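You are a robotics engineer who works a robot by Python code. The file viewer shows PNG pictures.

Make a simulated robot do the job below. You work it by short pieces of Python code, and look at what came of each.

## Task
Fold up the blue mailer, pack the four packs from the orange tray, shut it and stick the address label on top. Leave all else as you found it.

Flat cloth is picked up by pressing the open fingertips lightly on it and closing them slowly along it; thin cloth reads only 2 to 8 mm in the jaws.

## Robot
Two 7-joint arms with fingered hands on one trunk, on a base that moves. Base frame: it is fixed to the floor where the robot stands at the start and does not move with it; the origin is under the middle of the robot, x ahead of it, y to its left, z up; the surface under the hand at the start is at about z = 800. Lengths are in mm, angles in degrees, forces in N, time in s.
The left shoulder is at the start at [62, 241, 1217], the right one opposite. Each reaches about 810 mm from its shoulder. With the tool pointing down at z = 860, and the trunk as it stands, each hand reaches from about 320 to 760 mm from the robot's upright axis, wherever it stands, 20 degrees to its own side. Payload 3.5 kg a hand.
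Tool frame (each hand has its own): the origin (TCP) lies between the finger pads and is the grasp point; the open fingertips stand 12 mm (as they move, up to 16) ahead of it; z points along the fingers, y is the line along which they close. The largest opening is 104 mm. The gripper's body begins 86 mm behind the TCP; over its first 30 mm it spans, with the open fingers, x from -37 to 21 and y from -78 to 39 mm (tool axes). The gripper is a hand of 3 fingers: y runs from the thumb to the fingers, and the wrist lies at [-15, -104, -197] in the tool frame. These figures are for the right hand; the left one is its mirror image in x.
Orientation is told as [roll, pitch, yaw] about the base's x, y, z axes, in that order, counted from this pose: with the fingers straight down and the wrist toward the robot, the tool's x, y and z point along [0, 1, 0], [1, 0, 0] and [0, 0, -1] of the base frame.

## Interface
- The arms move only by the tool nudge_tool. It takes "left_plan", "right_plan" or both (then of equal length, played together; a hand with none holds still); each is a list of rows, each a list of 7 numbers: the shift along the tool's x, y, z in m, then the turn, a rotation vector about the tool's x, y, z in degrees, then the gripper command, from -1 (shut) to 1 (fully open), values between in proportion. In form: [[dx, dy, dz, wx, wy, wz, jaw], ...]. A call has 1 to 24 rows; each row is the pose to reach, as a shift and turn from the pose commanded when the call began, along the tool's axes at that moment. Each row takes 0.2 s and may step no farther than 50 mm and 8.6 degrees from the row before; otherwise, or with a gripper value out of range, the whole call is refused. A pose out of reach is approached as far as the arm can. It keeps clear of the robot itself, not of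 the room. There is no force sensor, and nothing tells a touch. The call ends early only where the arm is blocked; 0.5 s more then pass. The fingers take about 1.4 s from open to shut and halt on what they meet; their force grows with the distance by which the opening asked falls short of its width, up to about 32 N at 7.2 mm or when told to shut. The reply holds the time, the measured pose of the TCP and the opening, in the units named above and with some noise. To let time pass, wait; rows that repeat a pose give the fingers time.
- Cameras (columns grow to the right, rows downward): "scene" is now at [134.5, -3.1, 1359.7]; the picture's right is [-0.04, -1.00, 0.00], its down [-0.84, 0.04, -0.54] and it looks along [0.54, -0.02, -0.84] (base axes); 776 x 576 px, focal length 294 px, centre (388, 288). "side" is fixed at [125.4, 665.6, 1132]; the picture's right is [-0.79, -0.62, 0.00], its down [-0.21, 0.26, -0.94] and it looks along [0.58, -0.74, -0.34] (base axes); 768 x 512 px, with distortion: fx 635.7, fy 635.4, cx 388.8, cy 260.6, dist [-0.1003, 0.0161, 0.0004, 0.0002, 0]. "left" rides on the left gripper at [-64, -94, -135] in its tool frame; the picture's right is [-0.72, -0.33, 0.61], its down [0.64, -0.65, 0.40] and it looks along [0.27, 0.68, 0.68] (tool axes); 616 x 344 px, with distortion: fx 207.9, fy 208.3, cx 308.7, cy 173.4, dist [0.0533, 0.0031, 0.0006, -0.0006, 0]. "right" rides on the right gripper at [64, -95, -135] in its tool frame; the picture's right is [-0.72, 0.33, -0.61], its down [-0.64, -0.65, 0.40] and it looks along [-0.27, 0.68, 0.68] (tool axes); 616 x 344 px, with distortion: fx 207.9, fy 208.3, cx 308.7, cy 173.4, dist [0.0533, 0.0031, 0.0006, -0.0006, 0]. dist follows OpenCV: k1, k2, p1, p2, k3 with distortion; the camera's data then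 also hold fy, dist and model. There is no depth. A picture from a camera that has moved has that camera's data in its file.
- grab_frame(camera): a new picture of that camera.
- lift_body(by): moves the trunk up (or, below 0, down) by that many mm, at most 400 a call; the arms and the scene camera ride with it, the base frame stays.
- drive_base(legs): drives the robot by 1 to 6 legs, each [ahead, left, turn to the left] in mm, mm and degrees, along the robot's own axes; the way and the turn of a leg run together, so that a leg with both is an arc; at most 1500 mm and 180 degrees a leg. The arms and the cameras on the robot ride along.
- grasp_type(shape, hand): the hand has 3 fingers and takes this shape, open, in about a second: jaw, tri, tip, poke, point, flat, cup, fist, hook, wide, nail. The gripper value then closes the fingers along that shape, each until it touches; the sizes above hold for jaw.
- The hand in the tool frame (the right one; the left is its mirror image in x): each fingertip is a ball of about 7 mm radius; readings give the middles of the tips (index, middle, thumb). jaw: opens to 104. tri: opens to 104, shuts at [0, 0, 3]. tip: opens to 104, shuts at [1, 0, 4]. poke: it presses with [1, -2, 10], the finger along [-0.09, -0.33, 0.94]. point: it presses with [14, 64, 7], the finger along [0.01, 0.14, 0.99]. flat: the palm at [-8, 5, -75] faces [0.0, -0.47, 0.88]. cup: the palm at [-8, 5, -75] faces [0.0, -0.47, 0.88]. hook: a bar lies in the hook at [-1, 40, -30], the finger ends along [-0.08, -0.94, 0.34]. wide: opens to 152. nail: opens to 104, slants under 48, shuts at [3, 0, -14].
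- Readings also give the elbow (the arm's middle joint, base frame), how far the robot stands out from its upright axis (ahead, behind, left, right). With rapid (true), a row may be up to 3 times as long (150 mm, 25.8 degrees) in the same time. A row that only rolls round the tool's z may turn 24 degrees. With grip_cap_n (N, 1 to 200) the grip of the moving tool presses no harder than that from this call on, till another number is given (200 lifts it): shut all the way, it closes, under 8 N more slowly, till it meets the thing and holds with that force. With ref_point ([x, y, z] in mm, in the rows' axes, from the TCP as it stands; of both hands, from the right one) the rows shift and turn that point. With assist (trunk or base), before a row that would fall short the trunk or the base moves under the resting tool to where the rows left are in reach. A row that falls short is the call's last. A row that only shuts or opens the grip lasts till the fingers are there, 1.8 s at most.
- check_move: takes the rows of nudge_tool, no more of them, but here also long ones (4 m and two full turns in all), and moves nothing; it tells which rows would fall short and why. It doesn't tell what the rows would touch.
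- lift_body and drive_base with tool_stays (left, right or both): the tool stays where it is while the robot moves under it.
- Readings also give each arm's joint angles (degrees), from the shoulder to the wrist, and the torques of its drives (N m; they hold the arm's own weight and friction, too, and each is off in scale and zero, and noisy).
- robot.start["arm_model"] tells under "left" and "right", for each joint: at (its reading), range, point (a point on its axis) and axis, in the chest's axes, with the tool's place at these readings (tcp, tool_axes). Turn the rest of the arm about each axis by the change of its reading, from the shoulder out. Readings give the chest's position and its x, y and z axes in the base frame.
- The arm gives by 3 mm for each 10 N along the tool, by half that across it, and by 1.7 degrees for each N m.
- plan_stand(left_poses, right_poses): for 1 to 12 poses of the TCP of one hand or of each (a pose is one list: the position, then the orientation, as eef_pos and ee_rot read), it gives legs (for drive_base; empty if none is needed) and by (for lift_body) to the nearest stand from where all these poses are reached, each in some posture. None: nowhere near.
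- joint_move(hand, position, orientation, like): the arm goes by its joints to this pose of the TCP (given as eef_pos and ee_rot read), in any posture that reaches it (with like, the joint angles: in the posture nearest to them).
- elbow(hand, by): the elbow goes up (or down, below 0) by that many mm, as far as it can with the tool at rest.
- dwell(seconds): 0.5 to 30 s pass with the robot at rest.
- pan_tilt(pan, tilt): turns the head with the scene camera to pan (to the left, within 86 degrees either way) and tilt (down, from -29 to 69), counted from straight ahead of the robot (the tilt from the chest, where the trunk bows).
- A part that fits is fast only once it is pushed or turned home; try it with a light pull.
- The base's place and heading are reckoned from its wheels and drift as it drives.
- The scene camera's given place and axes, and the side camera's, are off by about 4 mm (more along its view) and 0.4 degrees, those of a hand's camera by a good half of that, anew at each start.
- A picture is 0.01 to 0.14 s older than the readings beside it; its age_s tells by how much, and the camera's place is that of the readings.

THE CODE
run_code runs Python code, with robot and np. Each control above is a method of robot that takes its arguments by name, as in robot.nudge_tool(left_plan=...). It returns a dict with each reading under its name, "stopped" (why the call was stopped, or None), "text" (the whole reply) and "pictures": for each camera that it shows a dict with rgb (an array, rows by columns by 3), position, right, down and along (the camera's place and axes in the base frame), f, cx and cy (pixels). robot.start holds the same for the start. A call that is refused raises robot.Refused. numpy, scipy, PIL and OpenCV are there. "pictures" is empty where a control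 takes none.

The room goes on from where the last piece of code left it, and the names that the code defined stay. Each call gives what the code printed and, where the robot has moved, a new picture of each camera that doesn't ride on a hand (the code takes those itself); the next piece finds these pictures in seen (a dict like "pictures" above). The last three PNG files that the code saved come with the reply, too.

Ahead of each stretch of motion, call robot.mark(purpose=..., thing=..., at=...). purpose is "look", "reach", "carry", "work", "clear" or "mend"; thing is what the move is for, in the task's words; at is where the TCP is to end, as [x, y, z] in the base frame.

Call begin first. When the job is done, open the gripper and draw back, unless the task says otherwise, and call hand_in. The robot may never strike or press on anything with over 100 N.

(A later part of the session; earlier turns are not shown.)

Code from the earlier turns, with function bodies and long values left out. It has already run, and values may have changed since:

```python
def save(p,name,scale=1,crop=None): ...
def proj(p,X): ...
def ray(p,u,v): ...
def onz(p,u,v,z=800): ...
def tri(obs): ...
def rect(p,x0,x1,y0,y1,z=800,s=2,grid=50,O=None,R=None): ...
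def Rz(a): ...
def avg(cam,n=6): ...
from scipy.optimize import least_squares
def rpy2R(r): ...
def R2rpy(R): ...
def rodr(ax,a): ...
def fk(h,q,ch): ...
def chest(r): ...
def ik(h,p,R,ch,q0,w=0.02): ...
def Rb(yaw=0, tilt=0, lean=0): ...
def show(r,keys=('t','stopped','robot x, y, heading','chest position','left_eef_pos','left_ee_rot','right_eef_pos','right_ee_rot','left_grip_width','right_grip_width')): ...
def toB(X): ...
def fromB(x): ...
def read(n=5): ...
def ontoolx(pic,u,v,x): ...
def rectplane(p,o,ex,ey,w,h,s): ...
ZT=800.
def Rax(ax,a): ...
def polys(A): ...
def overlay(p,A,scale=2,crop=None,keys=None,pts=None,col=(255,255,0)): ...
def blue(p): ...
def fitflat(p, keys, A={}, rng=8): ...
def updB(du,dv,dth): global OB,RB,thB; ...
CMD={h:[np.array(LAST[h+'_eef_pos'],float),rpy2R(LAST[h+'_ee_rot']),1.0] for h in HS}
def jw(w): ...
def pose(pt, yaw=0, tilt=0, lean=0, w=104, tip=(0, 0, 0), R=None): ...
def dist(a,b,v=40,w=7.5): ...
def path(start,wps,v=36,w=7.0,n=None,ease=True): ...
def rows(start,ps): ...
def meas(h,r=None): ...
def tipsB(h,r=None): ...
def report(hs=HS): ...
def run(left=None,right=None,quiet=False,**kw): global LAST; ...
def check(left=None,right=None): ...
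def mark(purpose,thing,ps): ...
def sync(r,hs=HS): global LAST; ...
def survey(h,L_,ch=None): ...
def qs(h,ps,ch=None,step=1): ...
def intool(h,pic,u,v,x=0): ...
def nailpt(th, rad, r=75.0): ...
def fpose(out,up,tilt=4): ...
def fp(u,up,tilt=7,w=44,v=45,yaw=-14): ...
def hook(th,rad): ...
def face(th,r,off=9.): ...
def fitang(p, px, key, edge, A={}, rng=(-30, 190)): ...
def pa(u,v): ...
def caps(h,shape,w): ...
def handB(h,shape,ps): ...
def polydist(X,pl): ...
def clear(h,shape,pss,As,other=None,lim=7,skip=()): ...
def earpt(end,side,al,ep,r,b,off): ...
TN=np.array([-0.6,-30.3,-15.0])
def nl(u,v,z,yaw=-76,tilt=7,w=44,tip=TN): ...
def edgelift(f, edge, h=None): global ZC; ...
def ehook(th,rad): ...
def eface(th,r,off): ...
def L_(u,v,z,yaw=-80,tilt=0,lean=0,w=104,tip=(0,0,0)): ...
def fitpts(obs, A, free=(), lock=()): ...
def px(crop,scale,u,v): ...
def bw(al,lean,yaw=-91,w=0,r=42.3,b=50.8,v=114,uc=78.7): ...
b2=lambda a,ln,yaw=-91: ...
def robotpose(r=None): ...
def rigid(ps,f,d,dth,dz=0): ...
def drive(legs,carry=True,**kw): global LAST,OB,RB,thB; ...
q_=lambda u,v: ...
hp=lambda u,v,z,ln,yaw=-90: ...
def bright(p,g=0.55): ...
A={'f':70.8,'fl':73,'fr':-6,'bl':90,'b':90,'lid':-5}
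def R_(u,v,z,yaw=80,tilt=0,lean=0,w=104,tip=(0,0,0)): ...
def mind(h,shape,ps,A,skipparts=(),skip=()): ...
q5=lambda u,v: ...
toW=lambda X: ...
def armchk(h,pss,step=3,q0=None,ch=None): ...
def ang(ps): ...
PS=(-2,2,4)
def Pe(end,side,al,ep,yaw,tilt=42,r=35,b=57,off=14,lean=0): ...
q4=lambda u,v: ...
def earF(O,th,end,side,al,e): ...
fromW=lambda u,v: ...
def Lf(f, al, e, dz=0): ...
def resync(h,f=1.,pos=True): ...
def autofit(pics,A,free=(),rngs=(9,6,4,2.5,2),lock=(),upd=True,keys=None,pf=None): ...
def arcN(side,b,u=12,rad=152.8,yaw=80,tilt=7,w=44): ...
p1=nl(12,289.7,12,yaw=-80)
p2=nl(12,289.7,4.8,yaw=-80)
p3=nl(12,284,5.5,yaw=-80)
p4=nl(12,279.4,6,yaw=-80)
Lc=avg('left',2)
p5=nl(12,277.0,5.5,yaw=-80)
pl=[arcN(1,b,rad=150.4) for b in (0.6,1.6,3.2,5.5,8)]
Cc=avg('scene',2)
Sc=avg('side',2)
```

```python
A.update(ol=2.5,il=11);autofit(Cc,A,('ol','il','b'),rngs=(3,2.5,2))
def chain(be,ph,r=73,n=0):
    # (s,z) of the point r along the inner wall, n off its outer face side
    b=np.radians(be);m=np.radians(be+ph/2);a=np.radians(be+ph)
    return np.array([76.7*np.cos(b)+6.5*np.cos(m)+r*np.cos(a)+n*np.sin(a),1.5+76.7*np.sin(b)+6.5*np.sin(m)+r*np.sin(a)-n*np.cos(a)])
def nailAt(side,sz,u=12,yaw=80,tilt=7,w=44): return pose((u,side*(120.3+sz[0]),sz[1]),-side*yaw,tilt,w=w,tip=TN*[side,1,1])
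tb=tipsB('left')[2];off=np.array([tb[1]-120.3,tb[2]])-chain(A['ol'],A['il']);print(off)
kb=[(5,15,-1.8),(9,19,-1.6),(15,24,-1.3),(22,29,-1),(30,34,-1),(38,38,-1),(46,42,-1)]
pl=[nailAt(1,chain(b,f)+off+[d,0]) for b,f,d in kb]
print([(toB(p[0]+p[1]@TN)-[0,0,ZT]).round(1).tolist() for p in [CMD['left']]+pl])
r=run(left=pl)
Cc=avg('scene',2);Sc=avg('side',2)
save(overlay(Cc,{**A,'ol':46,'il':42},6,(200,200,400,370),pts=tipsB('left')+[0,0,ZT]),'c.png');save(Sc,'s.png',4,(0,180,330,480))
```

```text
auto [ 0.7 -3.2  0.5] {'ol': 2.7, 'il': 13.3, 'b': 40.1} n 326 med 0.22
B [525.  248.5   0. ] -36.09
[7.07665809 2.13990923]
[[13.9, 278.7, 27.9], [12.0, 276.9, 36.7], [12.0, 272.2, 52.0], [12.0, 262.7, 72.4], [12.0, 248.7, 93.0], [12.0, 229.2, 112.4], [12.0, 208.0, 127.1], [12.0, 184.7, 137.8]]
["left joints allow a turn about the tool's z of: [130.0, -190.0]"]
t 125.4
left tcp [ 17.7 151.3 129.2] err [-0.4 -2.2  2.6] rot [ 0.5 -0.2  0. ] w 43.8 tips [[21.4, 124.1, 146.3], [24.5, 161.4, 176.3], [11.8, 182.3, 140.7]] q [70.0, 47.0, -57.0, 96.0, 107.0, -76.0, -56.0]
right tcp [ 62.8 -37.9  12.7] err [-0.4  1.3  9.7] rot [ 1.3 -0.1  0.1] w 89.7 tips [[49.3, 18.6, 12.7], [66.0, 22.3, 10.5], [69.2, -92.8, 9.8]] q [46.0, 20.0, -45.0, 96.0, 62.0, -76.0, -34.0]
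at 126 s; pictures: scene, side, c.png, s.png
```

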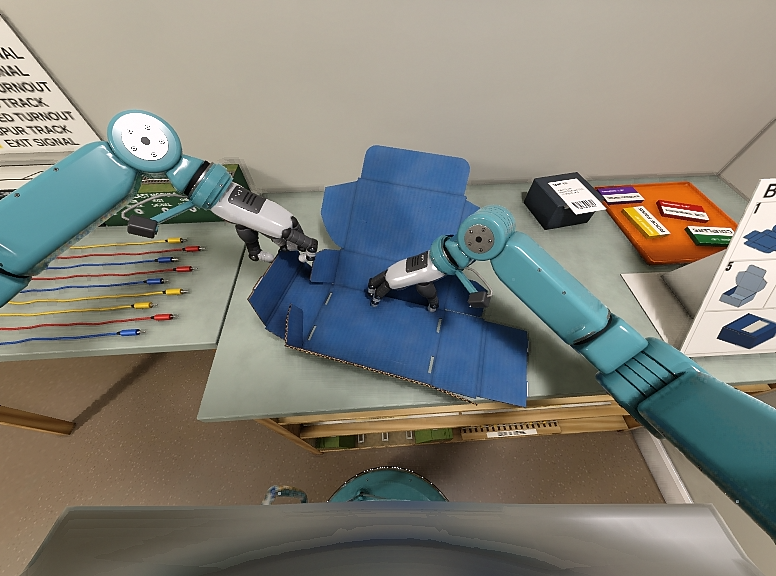

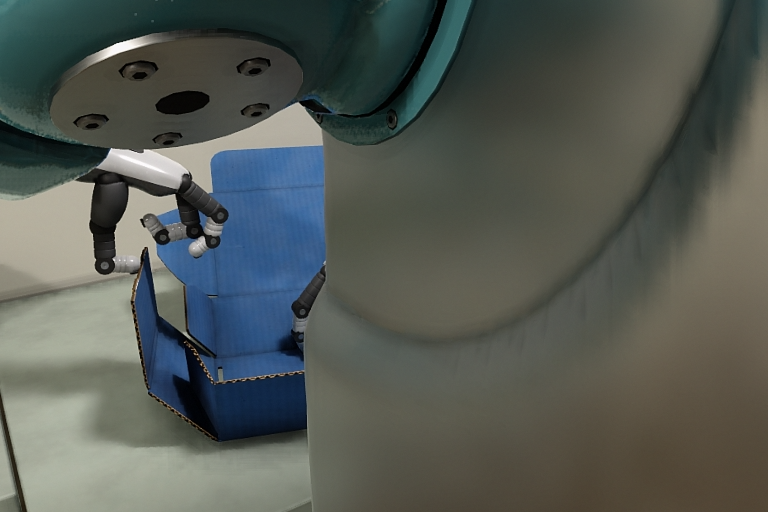

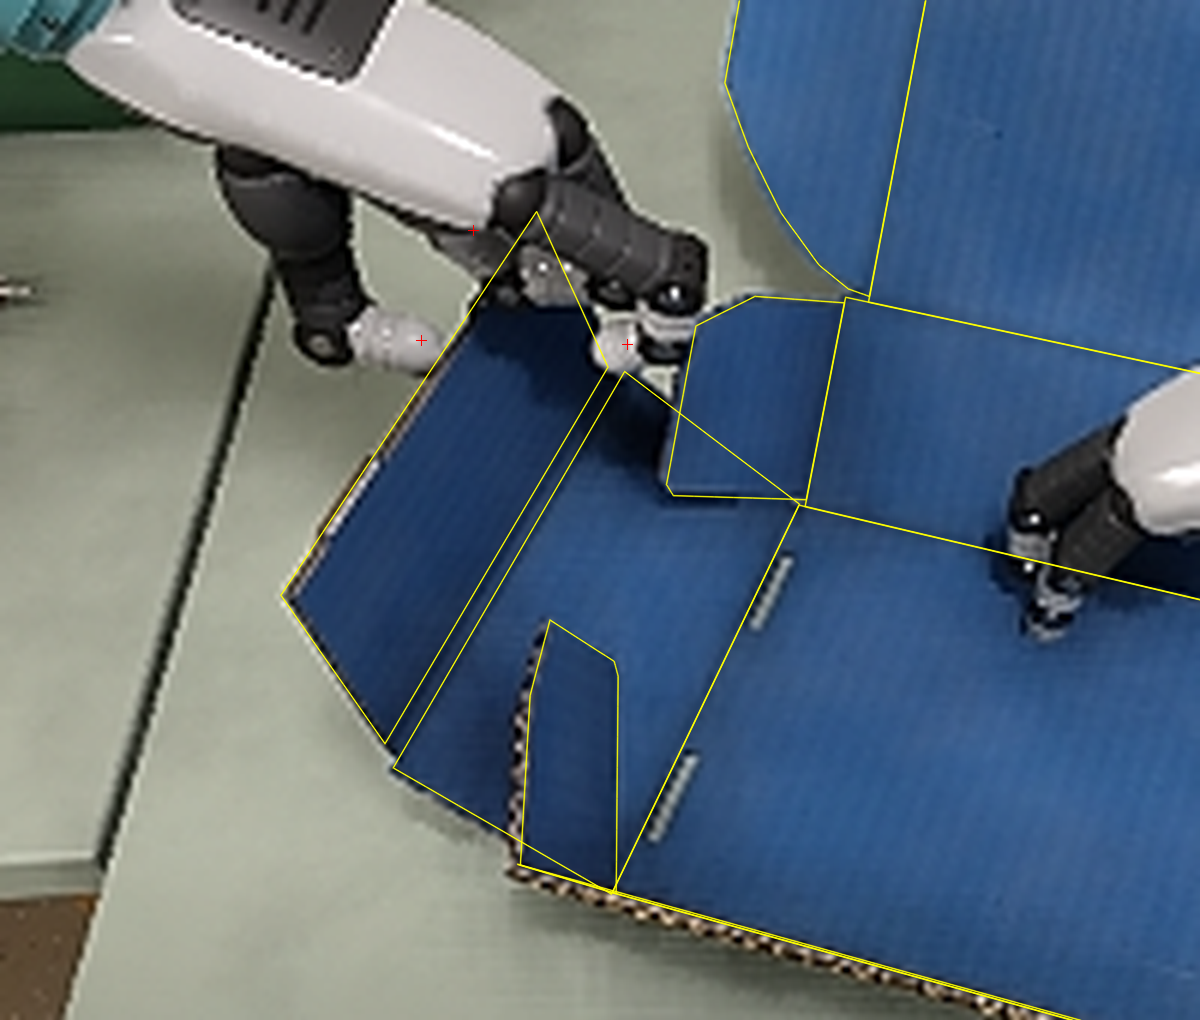

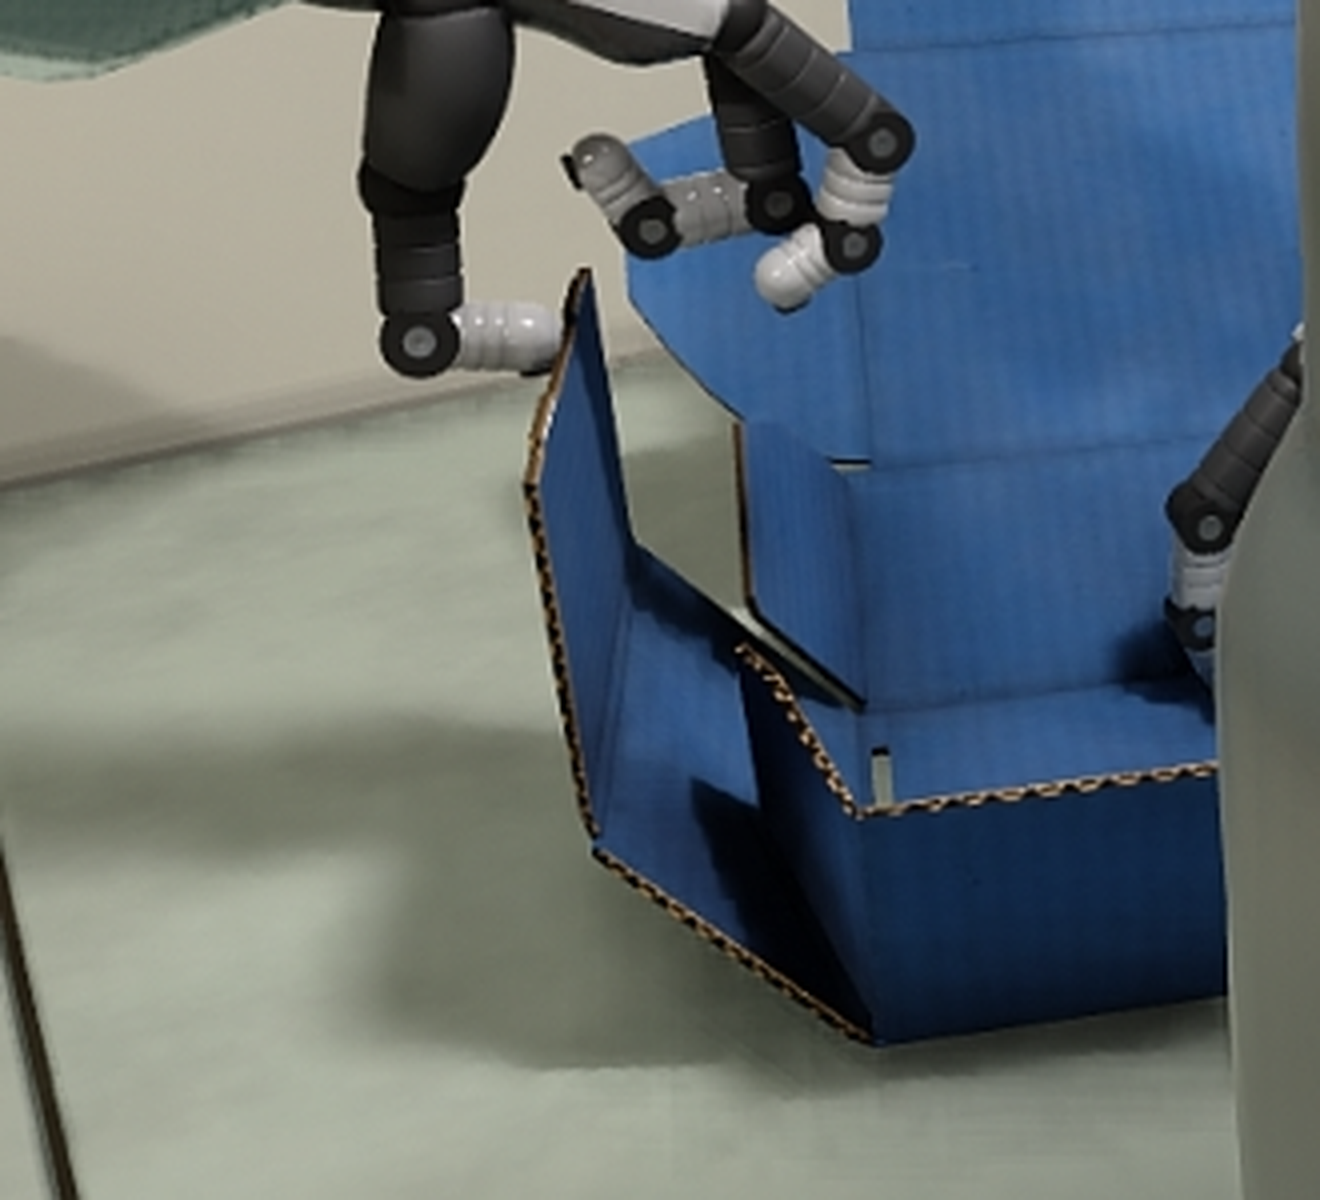

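```python
resync('left',.6)
kb=[(52,44,73,8,81,7),(61,48,68,9,83,8),(71,53,65,9,85,9),(81,58,64,9,87,10),(90,62,64,9,89,11),(97,64,64,9,90,12)]
pl=[nailAt(1,chain(b,f,r_,n),yaw=y,tilt=t) for b,f,r_,n,y,t in kb]
As=[{**A,'ol':k[0],'il':k[1],'fl':max(70,k[0]+5),'bl':max(72,k[0]+15)} for k in kb]
rm=[*meas('right'),1.]
clear('left','nail',pl,As,other=('right','jaw',rm),lim=5);print('holder');clear('right','jaw',[rm]*len(kb),As,skip=('floor','b'),lim=12)
print([round(dist(a,b,49,8.5),2) for a,b in zip([CMD['left']]+pl[:-1],pl)])
```

```text
0 il:thumbtip -1
1 il:thumbtip 0
2 il:thumbtip 0
3 il:thumbtip 0
4 il:thumbtip 0
5 il:thumbtip 0
holder
0 table:thumbtip 2
1 table:thumbtip 2
2 table:thumbtip 2
3 table:thumbtip 2
4 table:thumbtip 2
5 table:thumbtip 2
[np.float64(0.29), np.float64(0.52), np.float64(0.6), np.float64(0.59), np.float64(0.52), np.float64(0.37)]
at 126 s; pictures: none, as the robot has not moved
```

```python
r=run(left=pl)
Cc=avg('scene',2);Sc=avg('side',2);Rc=avg('right',2)
save(overlay(Cc,As[-1],6,(230,200,430,370),pts=tipsB('left')+[0,0,ZT]),'c.png');save(Sc,'s.png',4,(60,180,330,480));save(overlay(Rc,As[-1],2),'r.png')
```

```text
["left joints allow a turn about the tool's z of: [140.0, -190.0]"]
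t 129.7
left tcp [ 14.1  17.4 103.8] err [1.5 0.9 0.1] rot [-0.3  0.  -0. ] w 44.0 tips [[13.1, -8.1, 123.6], [22.8, 30.9, 149.7], [13.7, 50.0, 112.0]] q [67.0, 33.0, -62.0, 97.0, 103.0, -70.0, -53.0]
right tcp [ 62.9 -37.7  12.5] err [-0.3  1.5  9.5] rot [ 1.3 -0.2  0.1] w 89.5 tips [[49.4, 18.8, 12.5], [66.1, 22.5, 10.3], [69.4, -93.5, 9.7]] q [46.0, 20.0, -45.0, 96.0, 62.0, -76.0, -34.0]
at 130 s; pictures: scene, side, c.png, s.png, r.png
```

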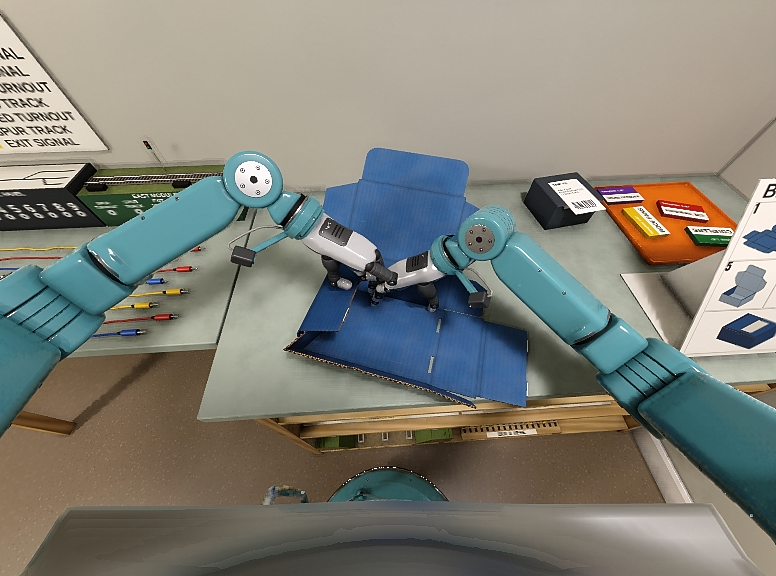

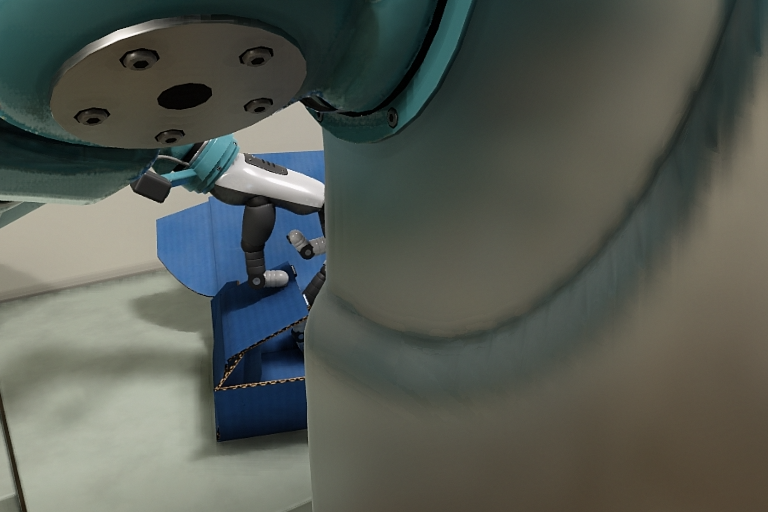

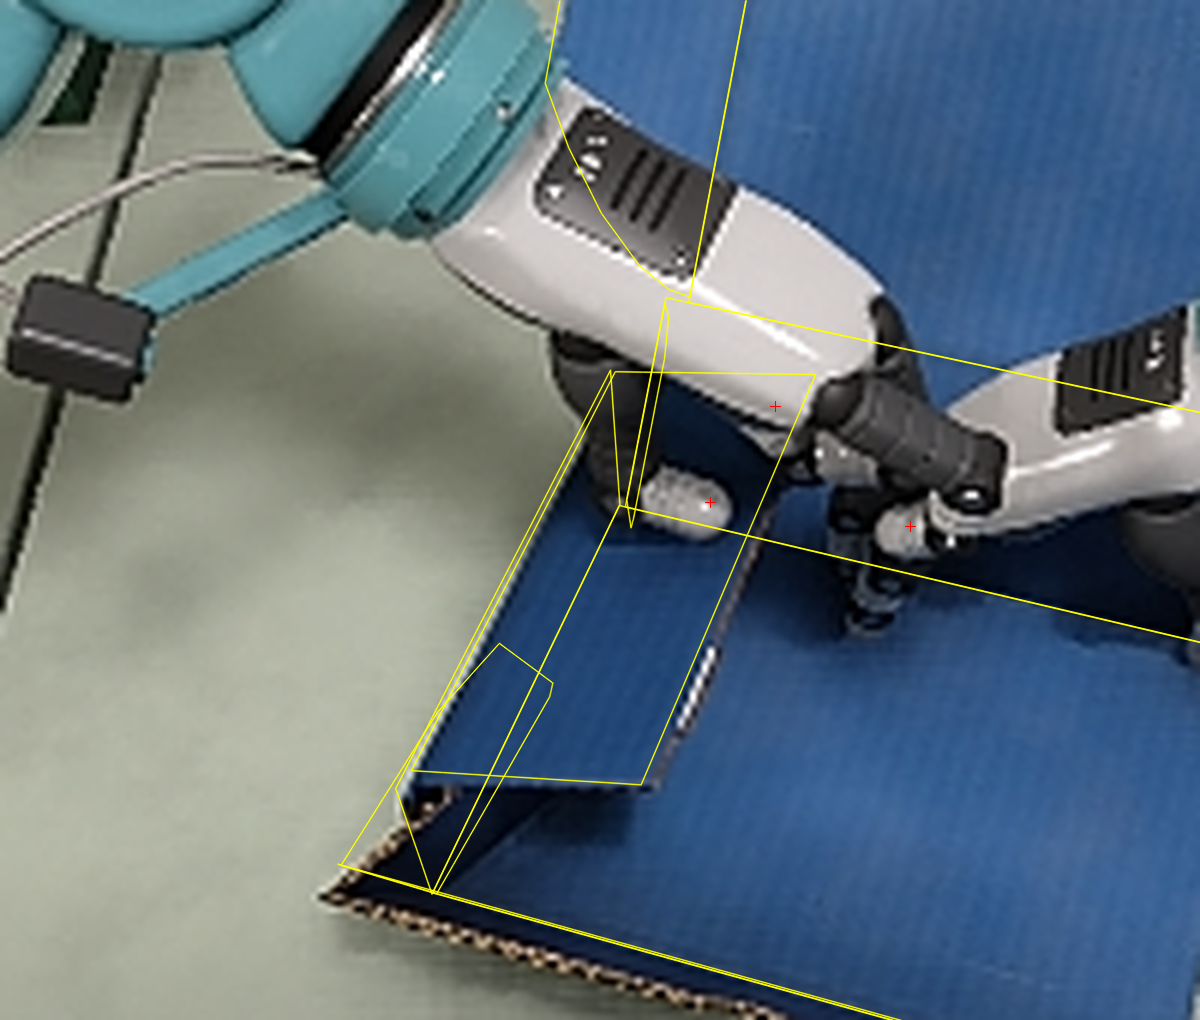

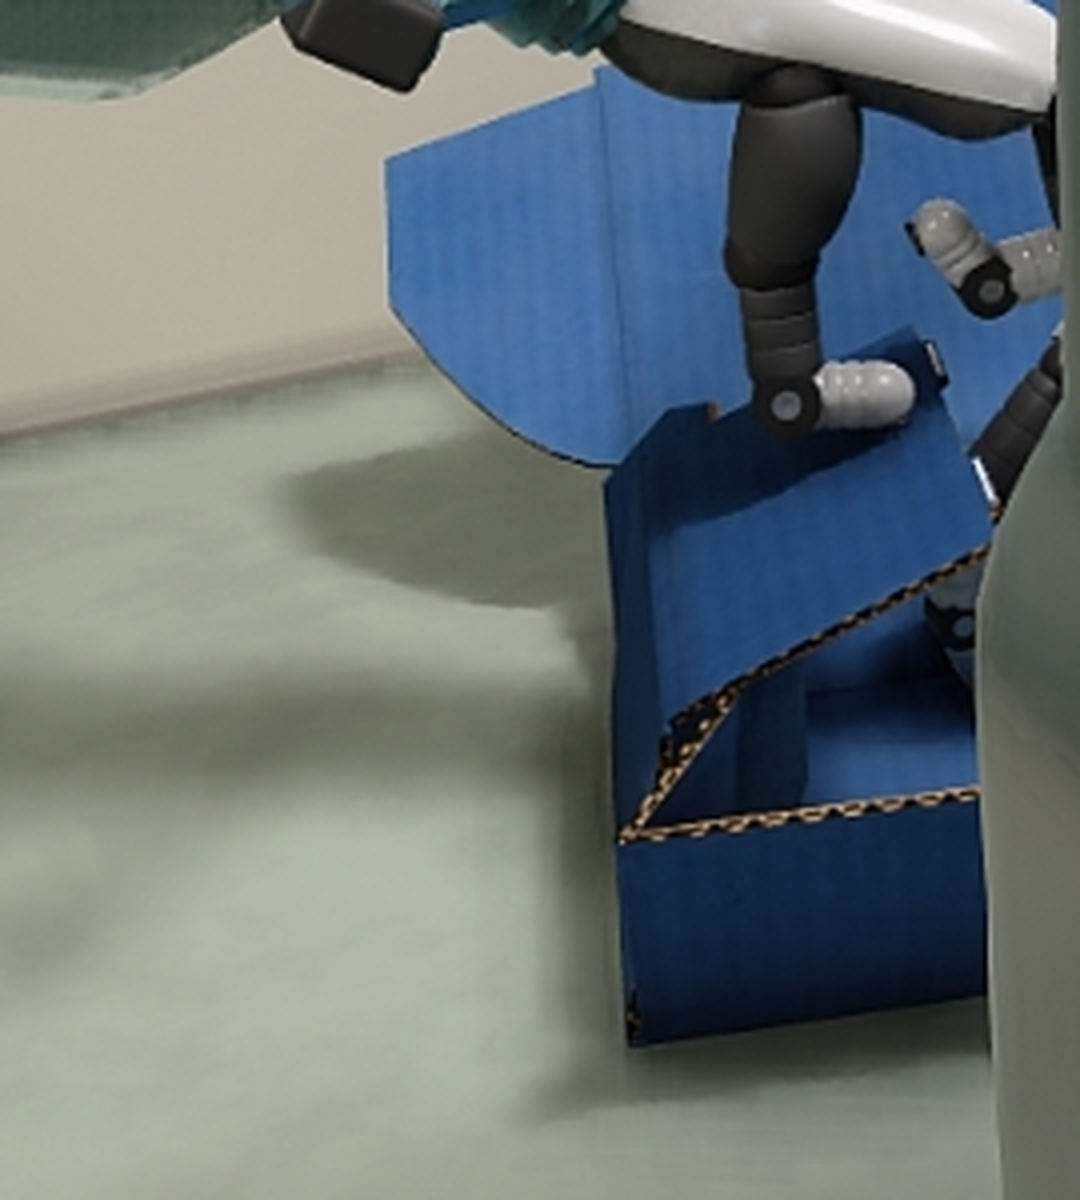

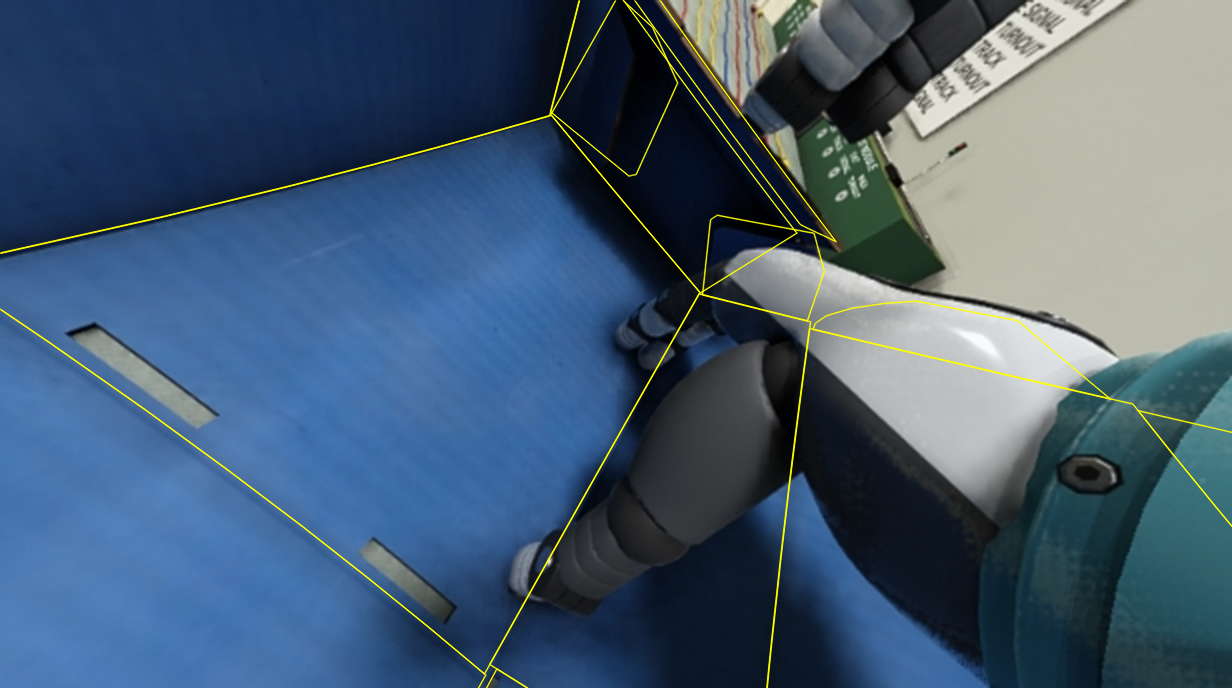

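```python
kb2=[(88,60,65,9,89,11),(76,52,67,9,87,10),(64,43,69,9,85,9),(55,37,71,9,84,8)]
pl=[nailAt(1,chain(b,f,r_,n),yaw=y,tilt=t) for b,f,r_,n,y,t in kb2]
pl+=[nailAt(1,(72,152),yaw=84,tilt=7),nailAt(1,(55,178),u=22,yaw=84,tilt=4,w=60),nailAt(1,(25,186),u=32,yaw=84,tilt=2,w=75)]
mark('clear','blue mailer: left side flap',pl)
r=run(left=pl)
Cc=avg('scene',3);Sc=avg('side',2)
A.update(ol=48,il=30,f=69)
autofit(Cc,A,('ol','il','b','f','fl','bl'),rngs=(6,4,2.5,2))
save(overlay(Cc,A,5,(200,200,440,400)),'c.png');save(Sc,'s.png',4,(0,180,330,480))
```

```text
["left joints allow a turn about the tool's z of: [130.0, -200.0]"]
t 132.4
left tcp [ 36.  116.2 169.1] err [ 0.2  1.5 -3. ] rot [-0.2  0.2  0.1] w 70.7 tips [[40.2, 73.6, 166.9], [44.3, 122.3, 216.6], [31.0, 160.0, 164.7]] q [78.0, 39.0, -59.0, 93.0, 104.0, -83.0, -49.0]
right tcp [ 62.8 -37.7  12.3] err [-0.4  1.5  9.3] rot [ 1.1 -0.2 -0. ] w 88.4 tips [[49.4, 18.9, 12.1], [65.5, 23.3, 10.2], [69.2, -93.5, 9.7]] q [46.0, 20.0, -45.0, 96.0, 62.0, -76.0, -34.0]
auto [-3.  -0.6  0.1] {'ol': 53.8, 'il': 13.0, 'b': 38.0, 'f': 68.9, 'fl': 73.1, 'bl': 70.3} n 247 med 0.4
B [522.2 249.8   0. ] -35.96
at 133 s; pictures: scene, side, c.png, s.png
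```

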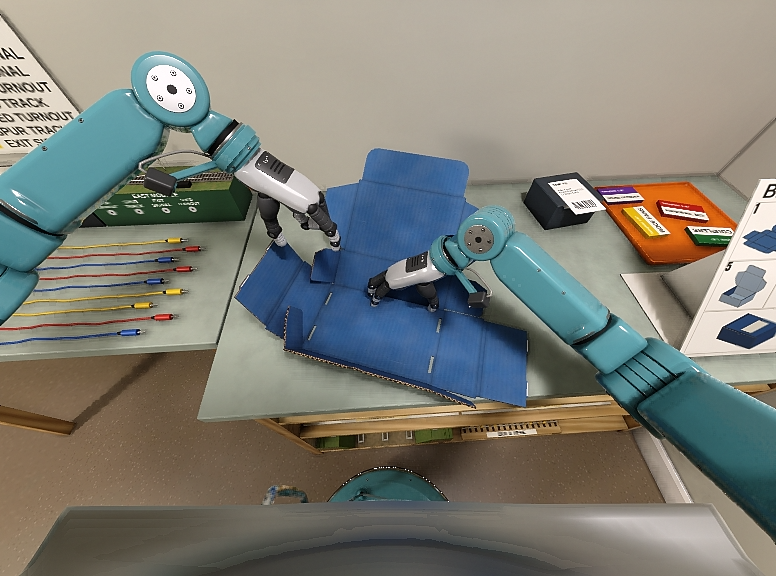

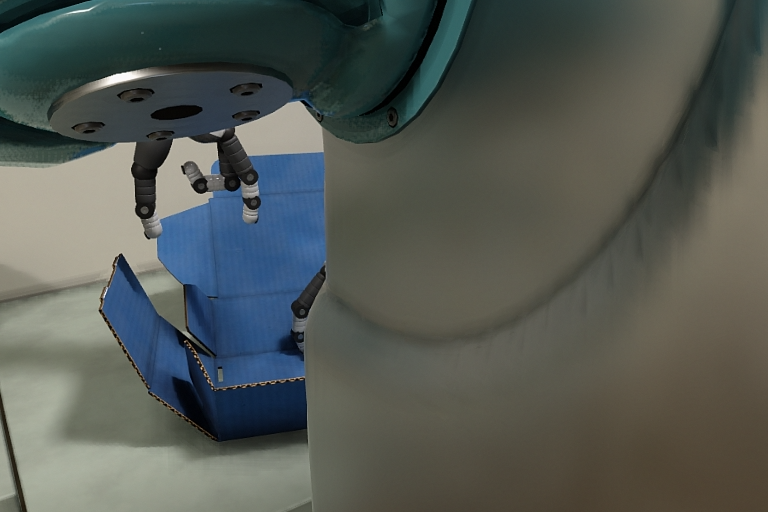

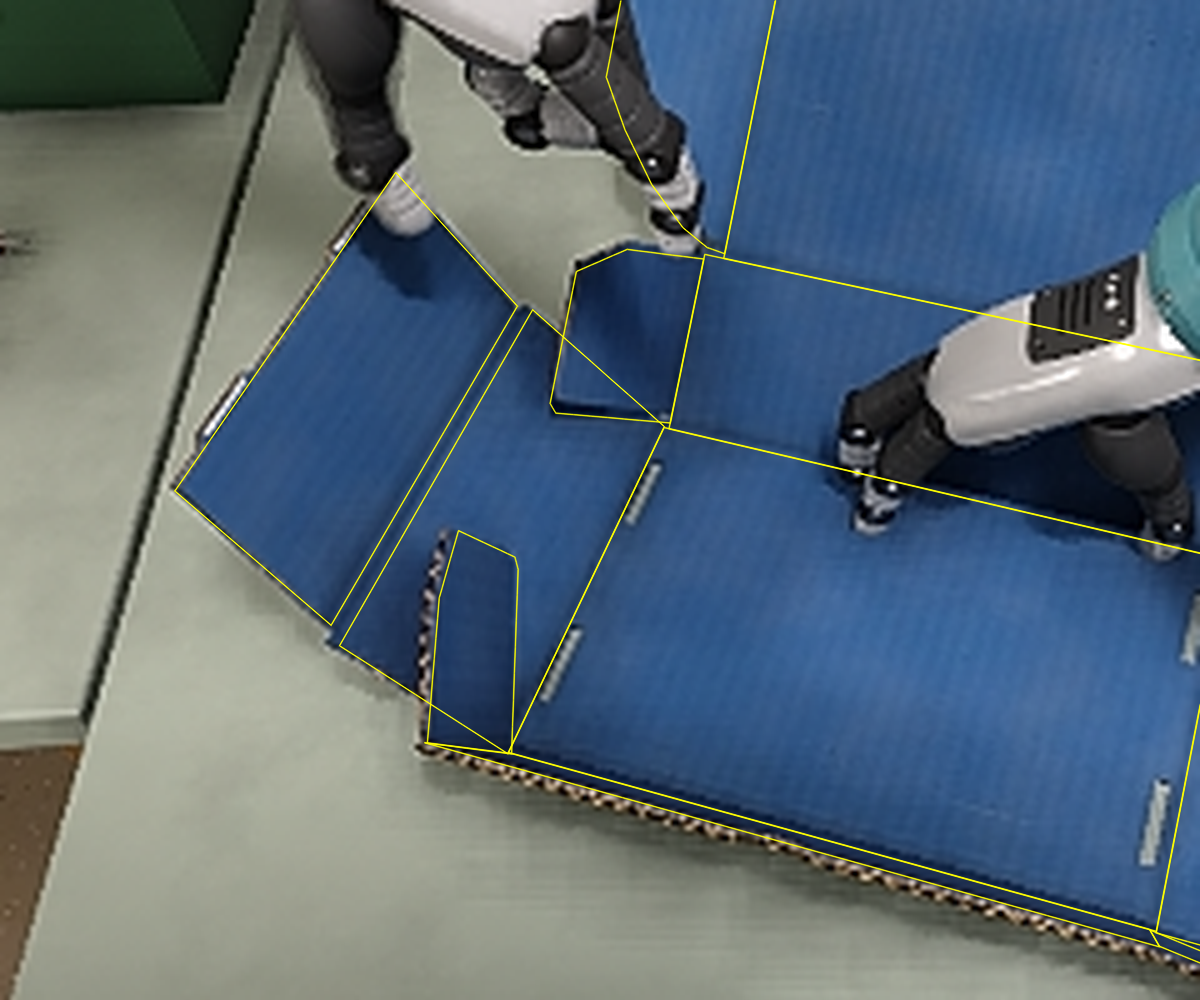

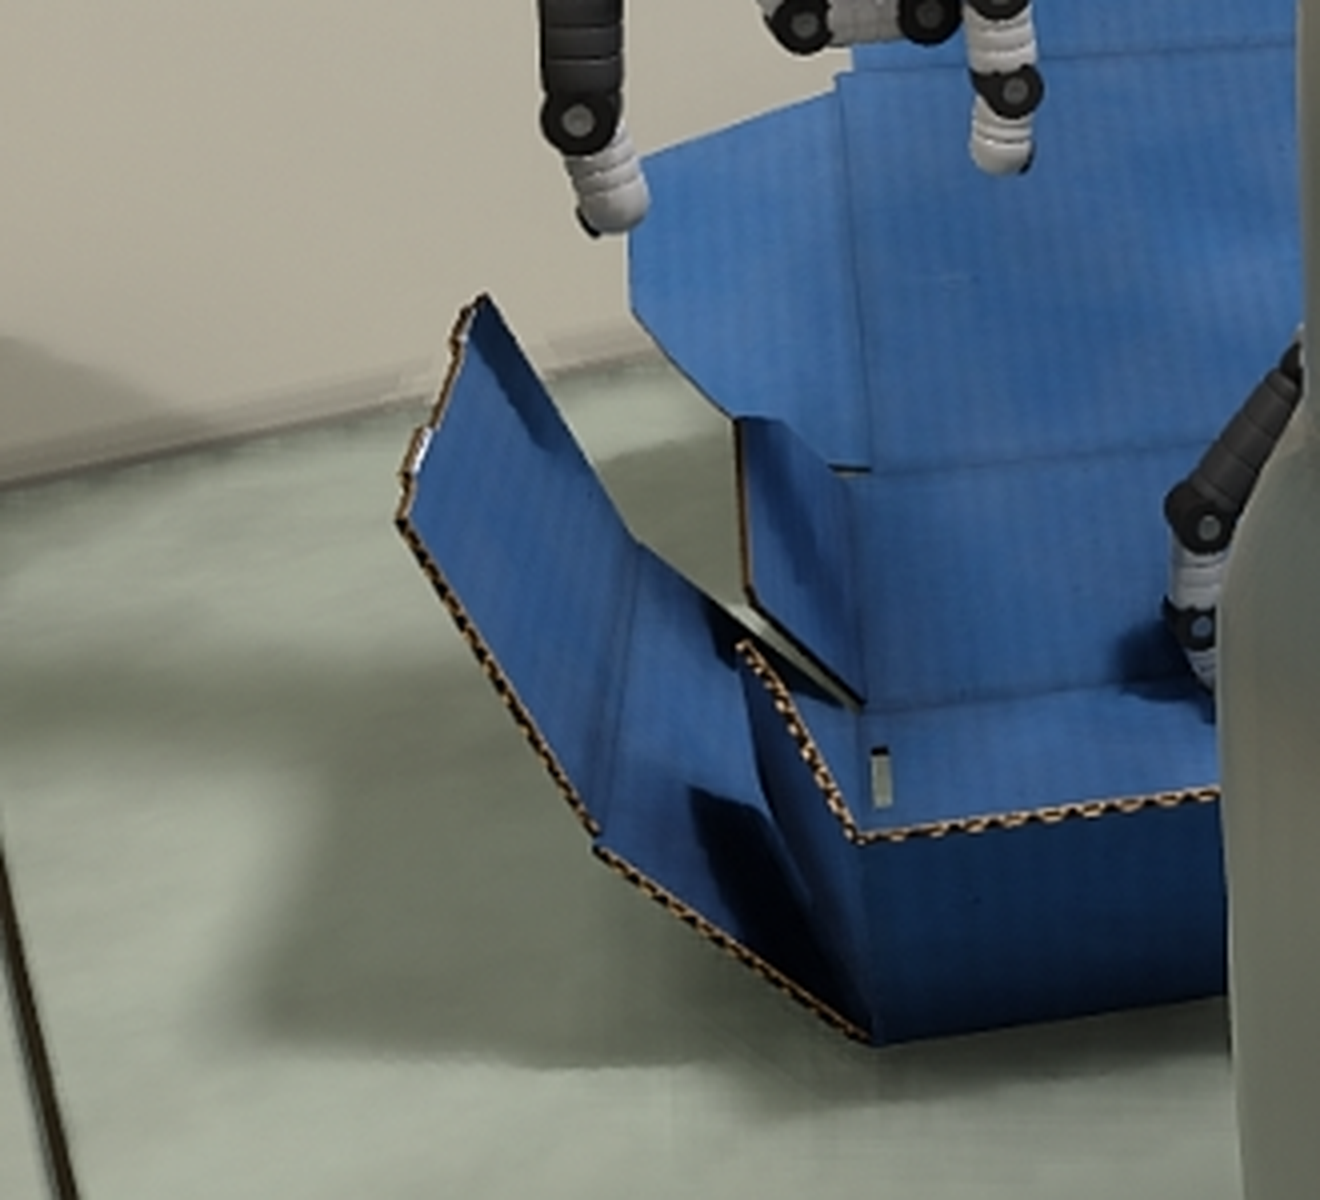

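```python
s4=lambda u,v:px((0,180),4,u,v)
updB(2.5,.6,-.1)
A.update(ol=46,il=23,f=63,fl=70,bl=71)
autofit(Cc,A,('b',),rngs=(3,2.5,2),keys=('lid','tuck','dl','dr','ir','or'))
def f_(x):
    PL=polys(A);S={**Sc,'position':np.array(Sc['position'])+x}
    return np.r_[proj(S,fromB(PL['f'][3]))[0]-s4(873,1040),proj(S,fromB(PL['b'][3]))[0]-s4(865,708),proj(S,fromB(PL['b'][2]))[0]-s4(845,470),x*.05]
s=least_squares(f_,np.zeros(3));SOFF=s.x;print(SOFF.round(1),s.fun.round(1))
def side(n=2):
    S=avg('side',n);S['position']=np.array(S['position'])+SOFF;return S
Sc['position']=np.array(Sc['position'])+SOFF
fr_=('ol','il','f','fl','bl')
x=fitpts([(Sc,s4(857,840),'f',2),(Sc,s4(597,850),'ol',1),(Sc,s4(402,520),'il',1),(Sc,s4(484,295),'il',2),(Sc,s4(743,645),'fl',3),(Sc,s4(738,420),'bl',3)],A,fr_,lock=(0,1,2))
A.update({k:round(float(x[3+i]),1) for i,k in enumerate(fr_)})
save(overlay(Sc,A,4,(0,180,330,480)),'s.png');save(overlay(Cc,A,4,(200,120,560,420)),'c.png')
def Pe2(end,side_,al,ep,yaw,tilt=42,lean=0,r=35,b=57,off=14): return pose(earpt(end,side_,al,ep,r,b,off),0,0,0,w=0,tip=PS,R=Rax([0,1,0],lean)@Rb(yaw,tilt,0))
es=[-24,-10,4,18,32,46,60,74,88,102,116,131]
als=np.interp(es,[-24,-10,10,60,100,131],[39,41,47,44,40,38]);lns=np.interp(es,[-24,20,131],[42,36,10])
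swb=[Pe2('b',-1,a,e,88,42,l,r=42) for a,e,l in zip(als,es,lns)]
holdL=L_(45,32,3,-88,0,0)
clear('right','jaw',swb,[{**A,'b':a,'br':max(e+8,0)} for a,e in zip(als,es)],other=('left','jaw',holdL));armchk('right',swb,2)
esf=[-34,-20,-6,8,22,36,50,64,78,92,106,120,134]
swf=[Pe2('f',-1,66,e,np.interp(e,[-20,134],[84,96]),42,0,r=33) for e in esf]
print('front');clear('right','jaw',swf,[{**A,'f':66,'br':72,'fr':max(e+9,-7)} for e in esf],other=('left','jaw',holdL));armchk('right',swf,2)
print('hold');clear('left','jaw',[holdL],A);armchk('left',[holdL])
```

```text
B [524.5 248.9   0. ] -36.06
auto [-0.9 -0.7  0.1] {'b': 37.7} n 106 med 0.33
B [523.4 248.8   0. ] -36.0
[ 11.6 -10.9  -6.8] [ 1.6 -0.5 -1.   0.7 -1.1 -0.1  0.6 -0.5 -0.3]
fit [-0.  -0.1  0.6] {'ol': np.float64(46.6), 'il': np.float64(27.3), 'f': np.float64(65.0), 'fl': np.float64(73.4), 'bl': np.float64(72.3)} res [-0.2, 0.0, -4.4, 0.3, -0.0, -3.1, -1.3, -3.2, -0.3, -2.6, -0.3, -3.3]
0 table:middletip -11
1 br:index 0, table:thumb 1
2 br:index -0
3 br:index -1
4 br:index -1
5 br:index -0
6 br:index 1
7 br:index 4
8 br:middle 4
9 br:middle 5
0 [ 35.  22.  -7.  56. 104. -86. -55.] 0.0 0.0 elbowW [-265. -181.  920.] wristW [   3. -226.  854.] board 77
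2 [ 28.  25.  -4.  71. 105. -84. -50.] 0.0 0.0 elbowW [-298. -196.  910.] wristW [ -22. -230.  882.] board 65
4 [ 22.  26.  -2.  84. 104. -81. -48.] 0.0 0.0 elbowW [-325. -202.  902.] wristW [ -46. -221.  907.] board 69
6 [ 18.  25.  -1.  94. 102. -78. -48.] 0.0 0.0 elbowW [-342. -200.  896.] wristW [ -64. -201.  929.] board 88
8 [ 18.  24.  -2. 100.  98. -74. -49.] 0.0 0.0 elbowW [-345. -191.  891.] wristW [ -71. -173.  943.] board 117
10 [ 18.  21.  -5. 102.  94. -71. -53.] 0.0 0.0 elbowW [-340. -177.  886.] wristW [ -69. -144.  947.] board 146
11 [ 19.  19.  -7. 101.  91. -69. -56.] 0.0 0.0 elbowW [-336. -168.  884.] wristW [ -65. -130.  945.] board 158
front
0 fr:middle -0, table:thumb 1
1 fr:middle -9, table:thumb 5
2 fr:middle -9
3 fr:middle -9
4 fr:middle -9
5 fr:middle -9
6 fr:middle -5
7 fr:middle -1
8 fr:middle 3
0 [-33.  27.  -1. 131.  98. -50. -87.] 0.0 0.0 elbowW [-573. -207.  942.] wristW [-309. -130.  892.] board 237
2 [-30.  30.   2. 130. 102. -52. -85.] 0.0 0.0 elbowW [-557. -222.  941.] wristW [-289. -152.  902.] board 212
4 [-24.  33.   2. 128. 104. -55. -81.] 0.0 0.0 elbowW [-527. -236.  933.] wristW [-257. -164.  913.] board 188
6 [-15.  35.  -0. 126. 104. -56. -76.] 0.0 0.0 elbowW [-491. -242.  923.] wristW [-223. -162.  924.] board 174
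8 [ -7.  34.  -5. 123. 102. -57. -72.] 0.0 0.0 elbowW [-457. -239.  912.] wristW [-193. -148.  931.] board 174
10 [ -1.  32. -11. 121.  98. -58. -68.] 0.0 0.0 elbowW [-430. -227.  901.] wristW [-172. -124.  934.] board 187
12 [  3.  29. -16. 120.  95. -58. -67.] 0.0 0.0 elbowW [-415. -213.  893.] wristW [-164.  -96.  931.] board 205
hold
0 floor:thumbtip -8, table:middletip -8
0 [ 66.  25. -70.  84.  90. -68. -57.] 0.0 0.0 elbowW [-170.  514. 1012.] wristW [  17.  306. 1000.] board 595
at 133 s; pictures: s.png, c.png
```

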